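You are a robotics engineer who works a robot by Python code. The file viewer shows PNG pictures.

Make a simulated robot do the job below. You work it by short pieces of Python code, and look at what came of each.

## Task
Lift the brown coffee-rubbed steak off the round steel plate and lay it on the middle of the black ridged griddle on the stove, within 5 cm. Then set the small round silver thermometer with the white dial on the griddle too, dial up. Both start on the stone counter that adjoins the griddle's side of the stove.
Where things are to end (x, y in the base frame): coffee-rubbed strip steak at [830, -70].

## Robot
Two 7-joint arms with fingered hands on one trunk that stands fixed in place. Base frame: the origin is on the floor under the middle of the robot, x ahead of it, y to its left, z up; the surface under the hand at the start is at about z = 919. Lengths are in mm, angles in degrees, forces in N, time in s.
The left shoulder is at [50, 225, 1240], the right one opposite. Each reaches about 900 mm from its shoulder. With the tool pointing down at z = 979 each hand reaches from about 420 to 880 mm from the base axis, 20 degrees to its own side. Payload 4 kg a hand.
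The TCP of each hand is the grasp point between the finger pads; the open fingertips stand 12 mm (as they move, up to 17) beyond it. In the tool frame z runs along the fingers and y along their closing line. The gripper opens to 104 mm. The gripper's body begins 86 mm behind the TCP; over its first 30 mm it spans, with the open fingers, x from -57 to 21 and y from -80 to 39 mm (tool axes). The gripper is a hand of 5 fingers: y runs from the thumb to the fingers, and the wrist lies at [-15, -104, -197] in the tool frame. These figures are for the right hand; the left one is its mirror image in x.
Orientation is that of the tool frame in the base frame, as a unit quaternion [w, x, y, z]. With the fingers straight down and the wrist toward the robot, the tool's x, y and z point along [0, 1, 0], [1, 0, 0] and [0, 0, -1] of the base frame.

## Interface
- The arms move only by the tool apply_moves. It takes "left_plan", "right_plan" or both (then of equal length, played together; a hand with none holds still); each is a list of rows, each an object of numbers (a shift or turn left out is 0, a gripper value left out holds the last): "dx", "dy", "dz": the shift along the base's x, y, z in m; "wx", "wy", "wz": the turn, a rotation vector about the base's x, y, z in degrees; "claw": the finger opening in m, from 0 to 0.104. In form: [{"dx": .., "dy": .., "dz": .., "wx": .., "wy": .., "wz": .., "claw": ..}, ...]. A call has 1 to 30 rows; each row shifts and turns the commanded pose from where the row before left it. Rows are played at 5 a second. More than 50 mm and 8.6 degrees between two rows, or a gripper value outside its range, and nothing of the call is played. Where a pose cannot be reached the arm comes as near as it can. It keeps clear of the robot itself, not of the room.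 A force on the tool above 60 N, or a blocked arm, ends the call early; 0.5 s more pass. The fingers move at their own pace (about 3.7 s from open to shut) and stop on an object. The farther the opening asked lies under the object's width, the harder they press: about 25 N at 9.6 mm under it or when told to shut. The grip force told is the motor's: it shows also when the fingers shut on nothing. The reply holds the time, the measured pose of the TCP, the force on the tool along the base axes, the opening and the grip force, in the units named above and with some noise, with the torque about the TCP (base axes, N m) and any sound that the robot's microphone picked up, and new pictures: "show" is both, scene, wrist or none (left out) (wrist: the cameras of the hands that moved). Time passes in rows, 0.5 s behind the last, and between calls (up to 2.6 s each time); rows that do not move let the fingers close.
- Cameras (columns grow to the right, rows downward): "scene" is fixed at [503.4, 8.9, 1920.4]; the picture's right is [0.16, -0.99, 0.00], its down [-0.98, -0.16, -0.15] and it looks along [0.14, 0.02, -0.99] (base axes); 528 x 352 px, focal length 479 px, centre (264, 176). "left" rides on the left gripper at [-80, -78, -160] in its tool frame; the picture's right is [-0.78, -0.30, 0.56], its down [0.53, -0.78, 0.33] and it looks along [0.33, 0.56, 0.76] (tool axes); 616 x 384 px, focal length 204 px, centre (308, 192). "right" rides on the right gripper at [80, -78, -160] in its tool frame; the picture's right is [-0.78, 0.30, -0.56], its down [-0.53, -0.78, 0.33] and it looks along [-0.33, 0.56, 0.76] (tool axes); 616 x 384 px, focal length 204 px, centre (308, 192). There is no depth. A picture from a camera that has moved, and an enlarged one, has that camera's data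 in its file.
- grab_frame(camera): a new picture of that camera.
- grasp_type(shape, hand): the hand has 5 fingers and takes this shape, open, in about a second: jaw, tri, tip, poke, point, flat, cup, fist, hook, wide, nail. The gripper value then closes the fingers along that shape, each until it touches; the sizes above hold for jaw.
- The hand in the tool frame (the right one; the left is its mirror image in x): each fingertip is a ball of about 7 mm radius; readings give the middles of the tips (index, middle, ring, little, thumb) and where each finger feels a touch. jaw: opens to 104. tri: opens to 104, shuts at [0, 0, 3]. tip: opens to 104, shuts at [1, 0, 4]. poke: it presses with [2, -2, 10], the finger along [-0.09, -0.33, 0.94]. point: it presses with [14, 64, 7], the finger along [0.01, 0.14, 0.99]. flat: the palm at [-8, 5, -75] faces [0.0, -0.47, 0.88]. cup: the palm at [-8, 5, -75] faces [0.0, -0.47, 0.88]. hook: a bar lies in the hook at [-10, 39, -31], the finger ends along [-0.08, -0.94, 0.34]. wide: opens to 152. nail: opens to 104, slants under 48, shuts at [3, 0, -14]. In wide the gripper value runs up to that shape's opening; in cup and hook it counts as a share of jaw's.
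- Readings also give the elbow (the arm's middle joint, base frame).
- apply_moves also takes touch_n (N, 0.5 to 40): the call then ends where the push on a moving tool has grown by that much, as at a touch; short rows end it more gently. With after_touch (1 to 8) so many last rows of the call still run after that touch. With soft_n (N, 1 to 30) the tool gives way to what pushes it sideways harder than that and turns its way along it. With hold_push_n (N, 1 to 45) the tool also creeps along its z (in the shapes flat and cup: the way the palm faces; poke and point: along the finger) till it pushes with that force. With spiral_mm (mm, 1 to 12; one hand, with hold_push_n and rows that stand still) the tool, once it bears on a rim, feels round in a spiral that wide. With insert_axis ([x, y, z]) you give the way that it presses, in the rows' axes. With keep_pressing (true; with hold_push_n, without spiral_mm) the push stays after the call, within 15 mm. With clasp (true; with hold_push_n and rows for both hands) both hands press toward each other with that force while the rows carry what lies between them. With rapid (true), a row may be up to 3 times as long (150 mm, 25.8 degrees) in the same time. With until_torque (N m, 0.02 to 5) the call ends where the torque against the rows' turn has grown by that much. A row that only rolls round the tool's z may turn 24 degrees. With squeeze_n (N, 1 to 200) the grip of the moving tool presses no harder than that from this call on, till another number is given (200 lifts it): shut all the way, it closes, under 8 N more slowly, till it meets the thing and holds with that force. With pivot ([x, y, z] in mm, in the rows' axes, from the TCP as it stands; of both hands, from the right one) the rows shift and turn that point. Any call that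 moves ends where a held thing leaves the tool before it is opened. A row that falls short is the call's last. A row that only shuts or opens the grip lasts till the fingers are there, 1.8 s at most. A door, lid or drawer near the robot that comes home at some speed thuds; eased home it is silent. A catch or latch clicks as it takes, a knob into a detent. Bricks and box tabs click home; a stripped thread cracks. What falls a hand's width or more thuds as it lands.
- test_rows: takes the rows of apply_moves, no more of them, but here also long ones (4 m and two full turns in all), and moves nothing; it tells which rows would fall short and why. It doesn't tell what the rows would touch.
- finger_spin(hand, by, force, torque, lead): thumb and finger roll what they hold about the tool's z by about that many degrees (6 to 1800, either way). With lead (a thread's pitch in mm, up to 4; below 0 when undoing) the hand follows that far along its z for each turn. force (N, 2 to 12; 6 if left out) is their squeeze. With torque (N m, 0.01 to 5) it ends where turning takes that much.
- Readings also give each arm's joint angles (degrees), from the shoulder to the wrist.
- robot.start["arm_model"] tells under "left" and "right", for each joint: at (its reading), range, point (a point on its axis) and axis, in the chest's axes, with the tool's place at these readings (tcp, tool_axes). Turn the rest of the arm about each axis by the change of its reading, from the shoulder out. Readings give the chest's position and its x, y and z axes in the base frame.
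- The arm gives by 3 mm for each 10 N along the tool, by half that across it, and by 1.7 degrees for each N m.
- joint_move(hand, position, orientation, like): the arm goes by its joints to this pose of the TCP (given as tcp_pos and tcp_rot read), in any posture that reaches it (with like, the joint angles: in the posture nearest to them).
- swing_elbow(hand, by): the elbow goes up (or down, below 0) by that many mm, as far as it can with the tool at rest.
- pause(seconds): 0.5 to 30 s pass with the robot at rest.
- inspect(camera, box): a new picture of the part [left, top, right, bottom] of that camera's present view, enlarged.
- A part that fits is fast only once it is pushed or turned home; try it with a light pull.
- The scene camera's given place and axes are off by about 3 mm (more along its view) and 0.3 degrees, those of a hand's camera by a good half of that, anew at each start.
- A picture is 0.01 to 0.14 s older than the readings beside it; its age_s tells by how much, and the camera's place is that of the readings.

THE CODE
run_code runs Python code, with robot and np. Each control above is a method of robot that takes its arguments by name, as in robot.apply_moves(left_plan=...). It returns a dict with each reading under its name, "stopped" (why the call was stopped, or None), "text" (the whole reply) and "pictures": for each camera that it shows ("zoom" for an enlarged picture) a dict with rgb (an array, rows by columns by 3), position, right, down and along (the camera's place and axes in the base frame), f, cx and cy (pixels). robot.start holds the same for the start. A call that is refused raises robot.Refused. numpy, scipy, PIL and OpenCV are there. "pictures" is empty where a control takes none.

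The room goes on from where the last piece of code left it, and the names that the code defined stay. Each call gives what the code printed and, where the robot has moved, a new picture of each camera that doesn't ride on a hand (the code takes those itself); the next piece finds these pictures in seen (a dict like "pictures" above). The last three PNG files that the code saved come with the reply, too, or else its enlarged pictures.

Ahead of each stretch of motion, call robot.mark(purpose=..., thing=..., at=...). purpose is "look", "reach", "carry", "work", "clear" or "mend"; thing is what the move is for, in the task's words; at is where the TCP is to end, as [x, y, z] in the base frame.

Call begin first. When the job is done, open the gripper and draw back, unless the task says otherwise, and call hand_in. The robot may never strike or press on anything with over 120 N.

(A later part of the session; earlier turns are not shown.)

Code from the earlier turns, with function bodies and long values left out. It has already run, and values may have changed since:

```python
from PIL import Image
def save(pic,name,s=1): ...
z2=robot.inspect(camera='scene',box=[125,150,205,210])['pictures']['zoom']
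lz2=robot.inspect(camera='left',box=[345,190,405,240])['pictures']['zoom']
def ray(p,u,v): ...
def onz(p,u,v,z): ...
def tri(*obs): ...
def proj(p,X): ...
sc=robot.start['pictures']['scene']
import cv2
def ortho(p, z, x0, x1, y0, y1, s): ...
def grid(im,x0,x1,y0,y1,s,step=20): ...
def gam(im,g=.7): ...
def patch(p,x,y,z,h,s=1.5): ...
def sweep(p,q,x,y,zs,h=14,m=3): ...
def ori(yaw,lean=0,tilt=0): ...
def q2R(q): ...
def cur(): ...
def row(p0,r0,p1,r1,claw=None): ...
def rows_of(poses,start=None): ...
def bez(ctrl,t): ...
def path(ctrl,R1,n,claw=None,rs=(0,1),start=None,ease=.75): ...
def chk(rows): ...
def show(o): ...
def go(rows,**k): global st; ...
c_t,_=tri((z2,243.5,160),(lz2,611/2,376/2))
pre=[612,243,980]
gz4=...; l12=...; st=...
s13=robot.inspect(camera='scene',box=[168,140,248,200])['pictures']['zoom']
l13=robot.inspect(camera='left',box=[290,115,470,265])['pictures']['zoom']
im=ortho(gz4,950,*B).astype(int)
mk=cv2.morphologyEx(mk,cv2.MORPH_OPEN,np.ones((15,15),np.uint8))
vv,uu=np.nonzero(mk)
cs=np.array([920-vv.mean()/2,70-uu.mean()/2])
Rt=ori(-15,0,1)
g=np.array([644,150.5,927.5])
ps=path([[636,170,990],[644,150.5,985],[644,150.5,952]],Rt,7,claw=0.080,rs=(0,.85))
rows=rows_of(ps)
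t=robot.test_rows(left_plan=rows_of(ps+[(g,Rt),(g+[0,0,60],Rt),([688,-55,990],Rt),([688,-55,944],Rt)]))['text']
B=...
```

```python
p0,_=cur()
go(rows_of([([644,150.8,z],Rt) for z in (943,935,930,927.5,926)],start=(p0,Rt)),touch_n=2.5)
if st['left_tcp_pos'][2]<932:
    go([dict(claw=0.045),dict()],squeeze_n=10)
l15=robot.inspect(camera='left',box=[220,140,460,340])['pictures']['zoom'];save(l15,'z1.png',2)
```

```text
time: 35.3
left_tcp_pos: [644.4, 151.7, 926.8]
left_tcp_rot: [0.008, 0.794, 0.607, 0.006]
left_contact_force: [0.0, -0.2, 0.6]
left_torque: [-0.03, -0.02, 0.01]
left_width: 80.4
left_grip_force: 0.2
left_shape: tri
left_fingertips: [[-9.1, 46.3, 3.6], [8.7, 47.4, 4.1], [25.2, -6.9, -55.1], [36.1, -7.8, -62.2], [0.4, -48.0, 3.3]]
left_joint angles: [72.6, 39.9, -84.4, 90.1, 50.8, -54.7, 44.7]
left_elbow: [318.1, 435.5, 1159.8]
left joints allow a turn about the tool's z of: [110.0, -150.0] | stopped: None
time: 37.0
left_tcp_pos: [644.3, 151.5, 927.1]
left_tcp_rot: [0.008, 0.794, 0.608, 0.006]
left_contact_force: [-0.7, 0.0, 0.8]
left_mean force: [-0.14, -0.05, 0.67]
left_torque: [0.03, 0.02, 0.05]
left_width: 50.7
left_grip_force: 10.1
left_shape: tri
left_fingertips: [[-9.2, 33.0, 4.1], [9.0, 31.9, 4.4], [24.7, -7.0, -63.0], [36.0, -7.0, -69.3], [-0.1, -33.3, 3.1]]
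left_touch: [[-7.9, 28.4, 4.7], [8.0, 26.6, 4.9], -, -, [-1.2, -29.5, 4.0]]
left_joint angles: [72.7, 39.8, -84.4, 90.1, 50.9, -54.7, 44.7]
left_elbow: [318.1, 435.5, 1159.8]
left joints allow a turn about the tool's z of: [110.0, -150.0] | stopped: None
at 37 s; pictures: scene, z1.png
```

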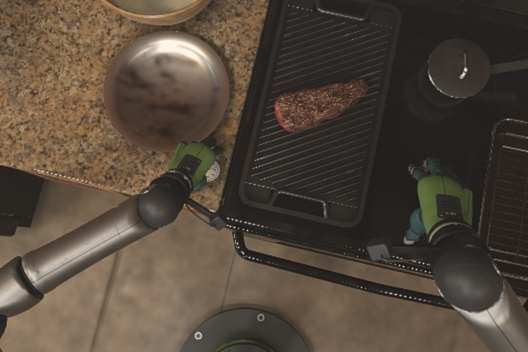

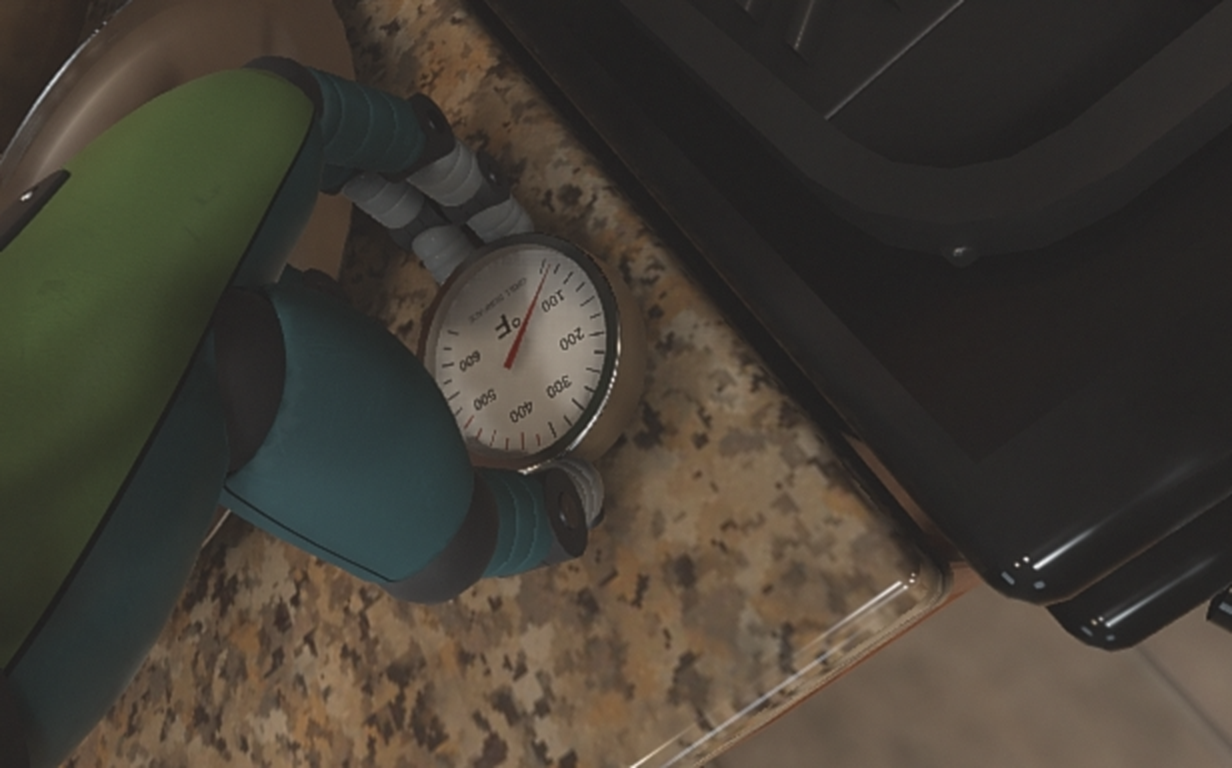

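```python
p0,_=cur()
ps=path([[644,151,1015],[650,125,1000],[683,-30,1000],[688,-55,1005],[688,-55,957]],Rt,13,start=(p0,Rt),ease=.9)
print([np.round(q[0]).tolist() for q in ps])
rows=rows_of(ps,start=(p0,Rt));chk(rows)
t=robot.test_rows(left_plan=rows+[dict(dz=-.015)])['text'];print(t)
if 'would fall short' not in t:
    robot.mark(purpose='carry',thing='round silver thermometer',at=[688,-55,947])
    go(rows)
    if not st['stopped']:
        p0,_=cur()
        go(rows_of([([p0[0],p0[1],z],Rt) for z in (953,950.5,949,947.5,946,944.5,943,941.5,940)],start=(p0,Rt)),touch_n=2.5)
    l16=robot.inspect(camera='left',box=[220,140,460,340])['pictures']['zoom'];save(l16,'z1.png',2)
    r16=robot.inspect(camera='right',box=[80,100,260,230])['pictures']['zoom'];save(r16,'z2.png',1.5)
```

```text
[[644.0, 151.0, 933.0], [644.0, 151.0, 947.0], [645.0, 146.0, 967.0], [649.0, 131.0, 986.0], [654.0, 105.0, 995.0], [661.0, 75.0, 999.0], [667.0, 45.0, 999.0], [673.0, 15.0, 998.0], [679.0, -13.0, 996.0], [684.0, -36.0, 989.0], [687.0, -51.0, 977.0], [688.0, -55.0, 963.0], [688.0, -55.0, 957.0]]
max step 31.1 0.0
every row is in reach
left fingertips at the last pose, as now bent (base frame): [[718.0, -73.0, 938.0], [721.0, -55.0, 938.0], [687.0, -29.0, 1004.0], [689.0, -18.0, 1010.0], [655.0, -46.0, 938.0]]
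time: 39.9
left_tcp_pos: [689.6, -54.8, 956.5]
left_tcp_rot: [0.008, 0.794, 0.607, 0.006]
left_contact_force: [1.2, 0.2, 0.1]
left_torque: [-0.01, 0.0, 0.0]
left_width: 50.7
left_grip_force: 10.0
left_shape: tri
left_fingertips: [[-9.2, 33.0, 4.1], [9.0, 31.9, 4.4], [25.0, -4.9, -65.0], [37.3, -5.0, -69.7], [-0.1, -33.3, 3.1]]
left_touch: [[-8.2, 28.0, 3.9], [8.2, 27.5, 4.0], -, -, [0.7, -27.7, 2.5]]
left_joint angles: [78.0, 7.8, -85.3, 65.0, 49.8, -60.7, 49.9]
left_elbow: [391.7, 251.8, 1168.2]
left joints allow a turn about the tool's z of: [70.0, -70.0] | stopped: None
time: 41.8
left_tcp_pos: [688.7, -56.2, 945.4]
left_tcp_rot: [0.008, 0.794, 0.607, 0.006]
left_contact_force: [0.7, 0.5, 1.2]
left_torque: [-0.01, -0.01, -0.01]
left_width: 50.6
left_grip_force: 9.8
left_shape: tri
left_fingertips: [[-9.2, 33.0, 4.1], [9.0, 31.9, 4.4], [24.8, -4.4, -64.8], [37.3, -5.0, -69.7], [-0.9, -34.6, 4.0]]
left_touch: [[-8.1, 28.3, 3.6], [6.8, 26.4, 3.7], -, -, [-0.8, -29.1, 3.0]]
left_joint angles: [77.0, 7.7, -85.5, 64.6, 48.8, -59.9, 50.2]
left_elbow: [390.4, 250.8, 1161.9]
left joints allow a turn about the tool's z of: [70.0, -70.0]
stopped in row 7 (left hand): the force on the tool changed by as much as was asked; the commanded pose now lies on the row's line, as far along as the tool got | stopped: stopped in row 7 (left hand): the force on the tool changed by as much as was asked; the commanded pose now lies on the row's line, as far along as the tool got
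at 42 s; pictures: scene, z1.png, z2.png
```

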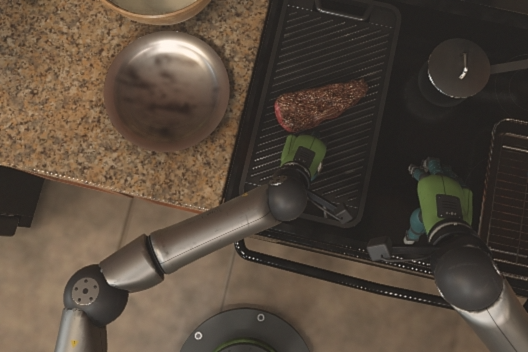

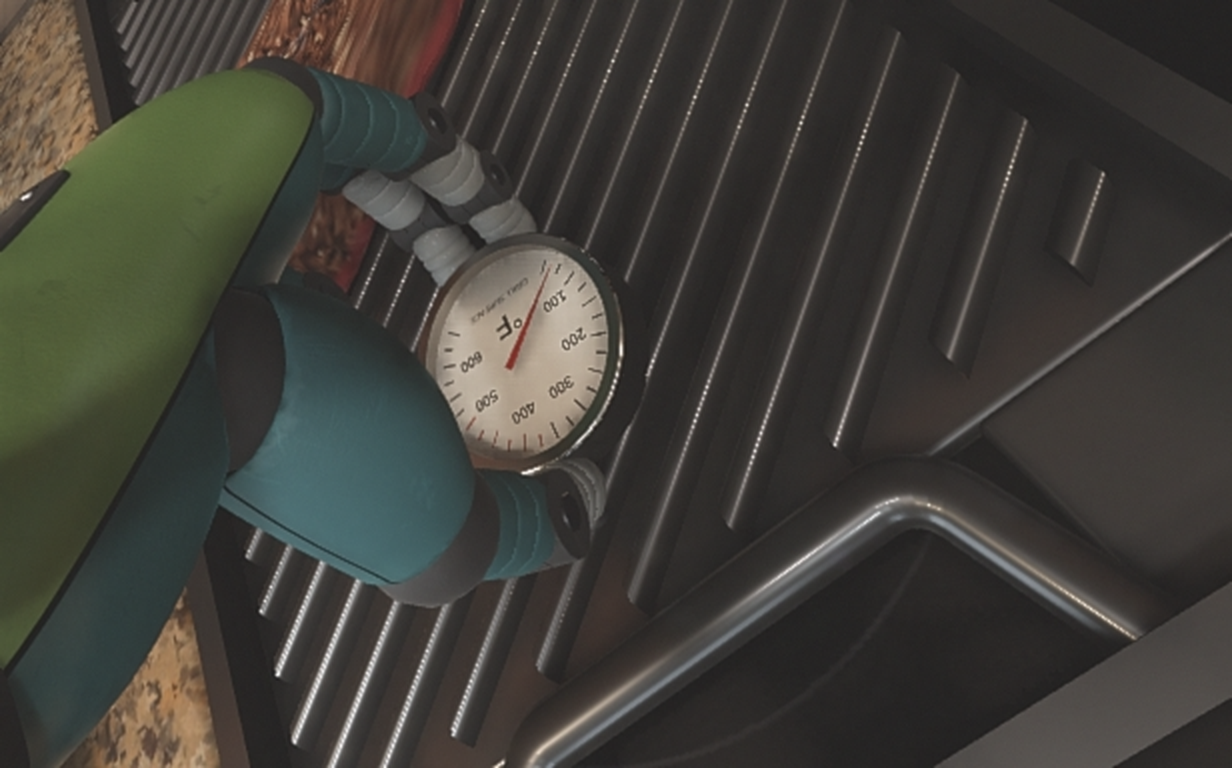

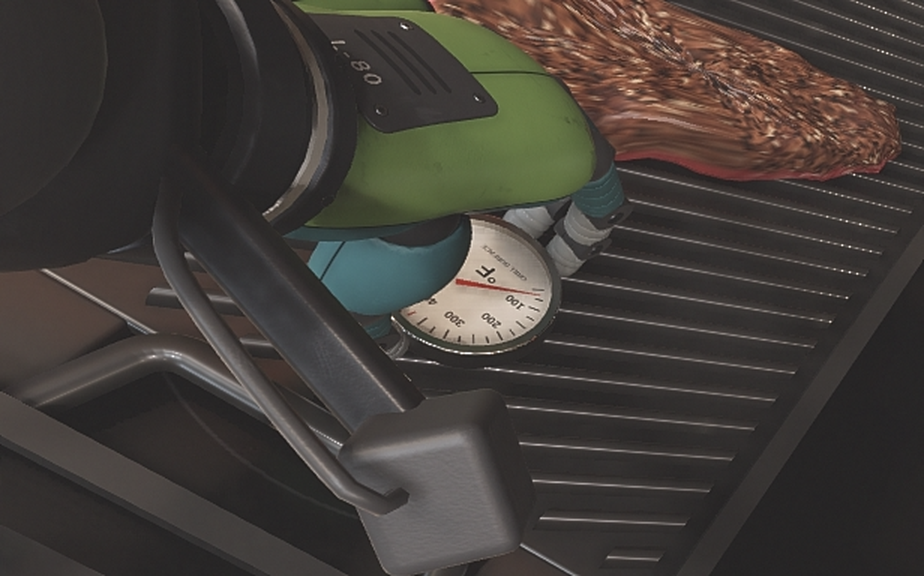

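```python
end=[590,130,1090]
robot.mark(purpose='clear',thing='round silver thermometer',at=end)
go([dict(claw=0.076)])
if st['left_width']>68:
    p0,_=cur()
    ps=path([p0+[0,0,90],p0+[-5,10,130],end],Rt,10,start=(p0,Rt))
    ps=[(a_,b_,0.104 if a_[2]>1000 else None) for a_,b_,_ in ps]
    rows=rows_of(ps,start=(p0,Rt));chk(rows)
    t=robot.test_rows(left_plan=rows)['text'];print(t)
    if 'would fall short' not in t: go(rows)
gz5=robot.inspect(camera='scene',box=[225,60,405,235])['pictures']['zoom'];save(gz5,'z1.png',2)
r17=robot.inspect(camera='right',box=[60,70,290,240])['pictures']['zoom'];save(r17,'z2.png',2)
s17=robot.grab_frame(camera='scene')['pictures']['scene']
Image.fromarray(gam(np.hstack([sc['rgb'],s17['rgb']]))).resize((1584,528),Image.LANCZOS).save('o1.png')
B=(730,920,-200,70,2)
im=ortho(gz5,950,*B).astype(int);mk=((im[...,0]-im[...,2])>18).astype(np.uint8)
mk=cv2.morphologyEx(mk,cv2.MORPH_CLOSE,np.ones((9,9),np.uint8));mk=cv2.morphologyEx(mk,cv2.MORPH_OPEN,np.ones((15,15),np.uint8))
vv,uu=np.nonzero(mk);cs=np.array([920-vv.mean()/2,70-uu.mean()/2]);print('steak centroid',cs,np.linalg.norm(cs-[830,-70]))
```

```text
time: 43.5
left_tcp_pos: [688.7, -56.2, 945.3]
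left_tcp_rot: [0.008, 0.794, 0.607, 0.006]
left_contact_force: [1.0, 0.5, 0.3]
left_mean force: [0.03, 0.09, 0.28]
left_torque: [0.04, -0.01, -0.02]
left_width: 76.2
left_grip_force: 0.0
left_shape: tri
left_fingertips: [[-8.5, 45.8, 3.8], [8.8, 44.8, 4.1], [25.2, -6.7, -56.1], [36.9, -7.7, -62.0], [-0.2, -45.8, 3.4]]
left_joint angles: [77.0, 7.7, -85.5, 64.6, 48.9, -59.9, 50.2]
left_elbow: [390.4, 250.8, 1161.9]
left joints allow a turn about the tool's z of: [70.0, -70.0] | stopped: None
max step 40.4 0.0
every row is in reach
left fingertips at the last pose, as now bent (base frame): [[630.0, 110.0, 1087.0], [635.0, 128.0, 1087.0], [588.0, 157.0, 1146.0], [590.0, 169.0, 1152.0], [545.0, 143.0, 1086.0]]
time: 46.0
left_tcp_pos: [589.5, 130.6, 1090.4]
left_tcp_rot: [0.009, 0.794, 0.607, 0.006]
left_contact_force: [-0.2, 0.0, 0.1]
left_torque: [0.01, -0.02, -0.02]
left_width: 97.8
left_grip_force: 0.0
left_shape: tri
left_fingertips: [[-8.5, 56.5, 2.0], [8.6, 58.5, 3.7], [25.2, -6.7, -56.1], [36.9, -7.7, -62.0], [0.7, -60.2, 2.7]]
left_joint angles: [84.8, 43.1, -75.8, 105.6, 61.3, -74.9, 47.9]
left_elbow: [318.7, 452.3, 1224.1]
left joints allow a turn about the tool's z of: [190.0, -160.0] | stopped: None
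steak centroid [812.64164131 -54.35102812] 23.370984943356195
at 49 s; pictures: scene, z1.png, z2.png, o1.png
```

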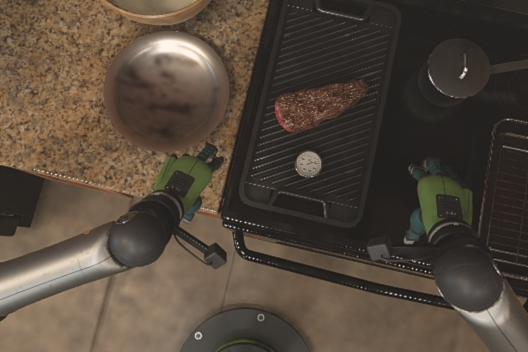

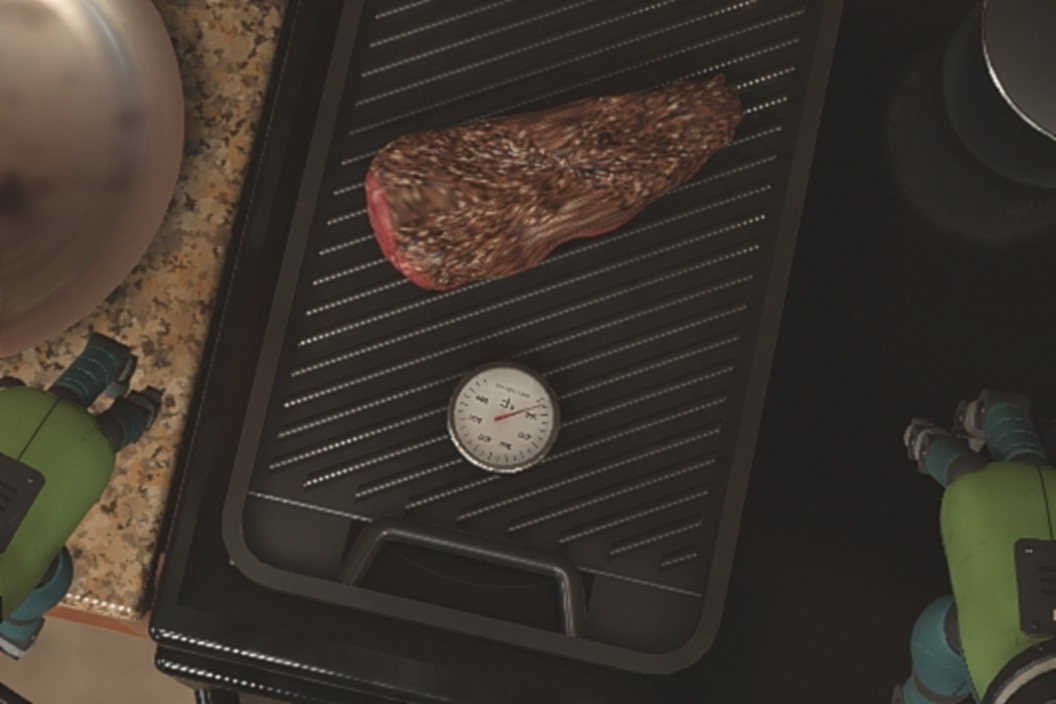

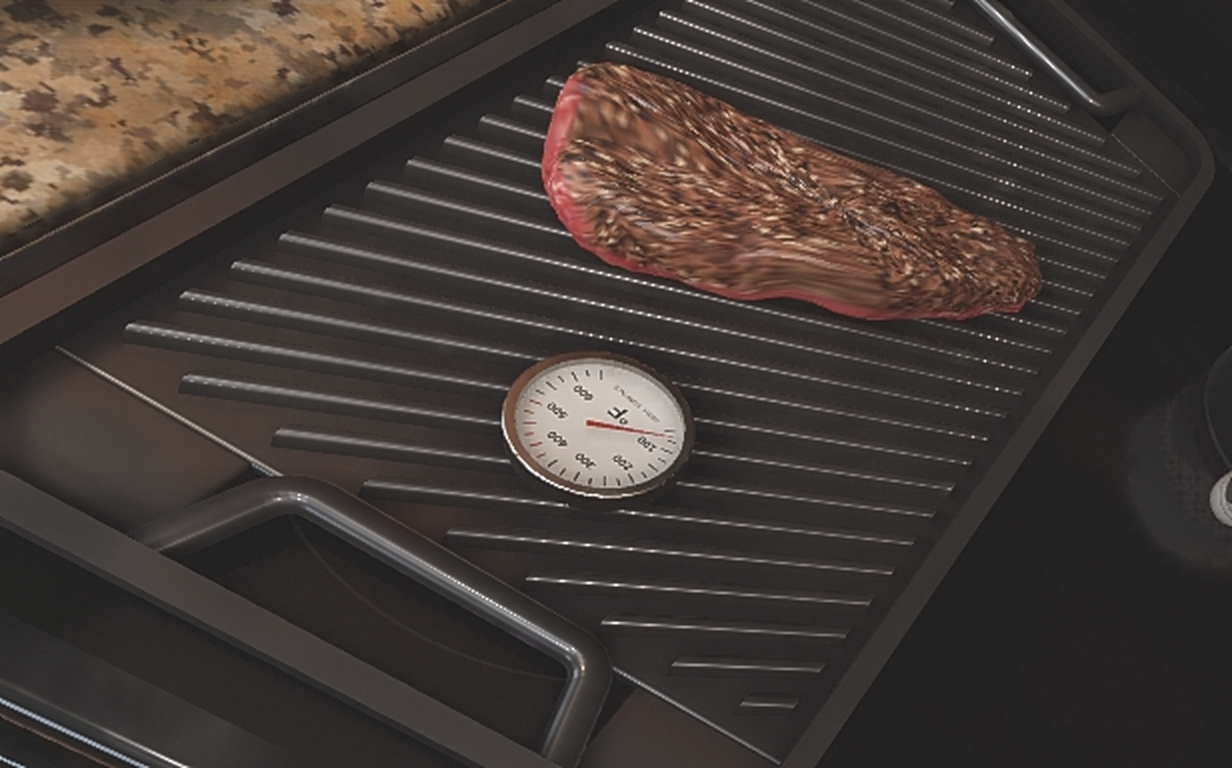

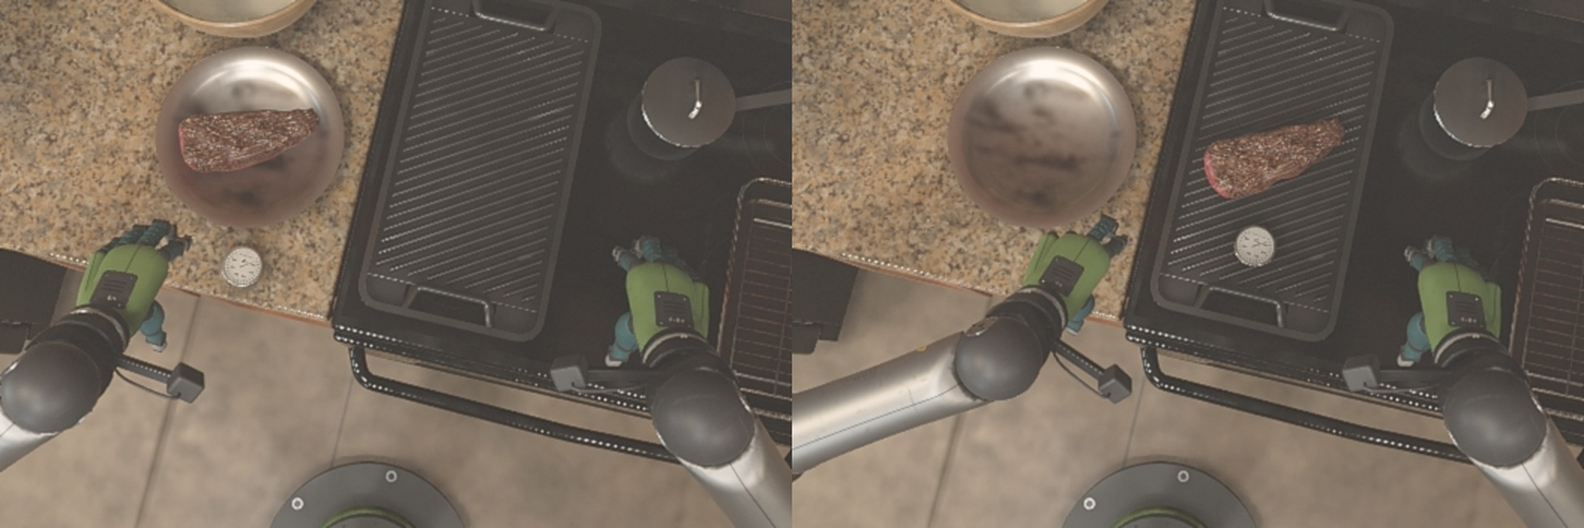

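Request:
hand_in()

```text
Handed in.
```

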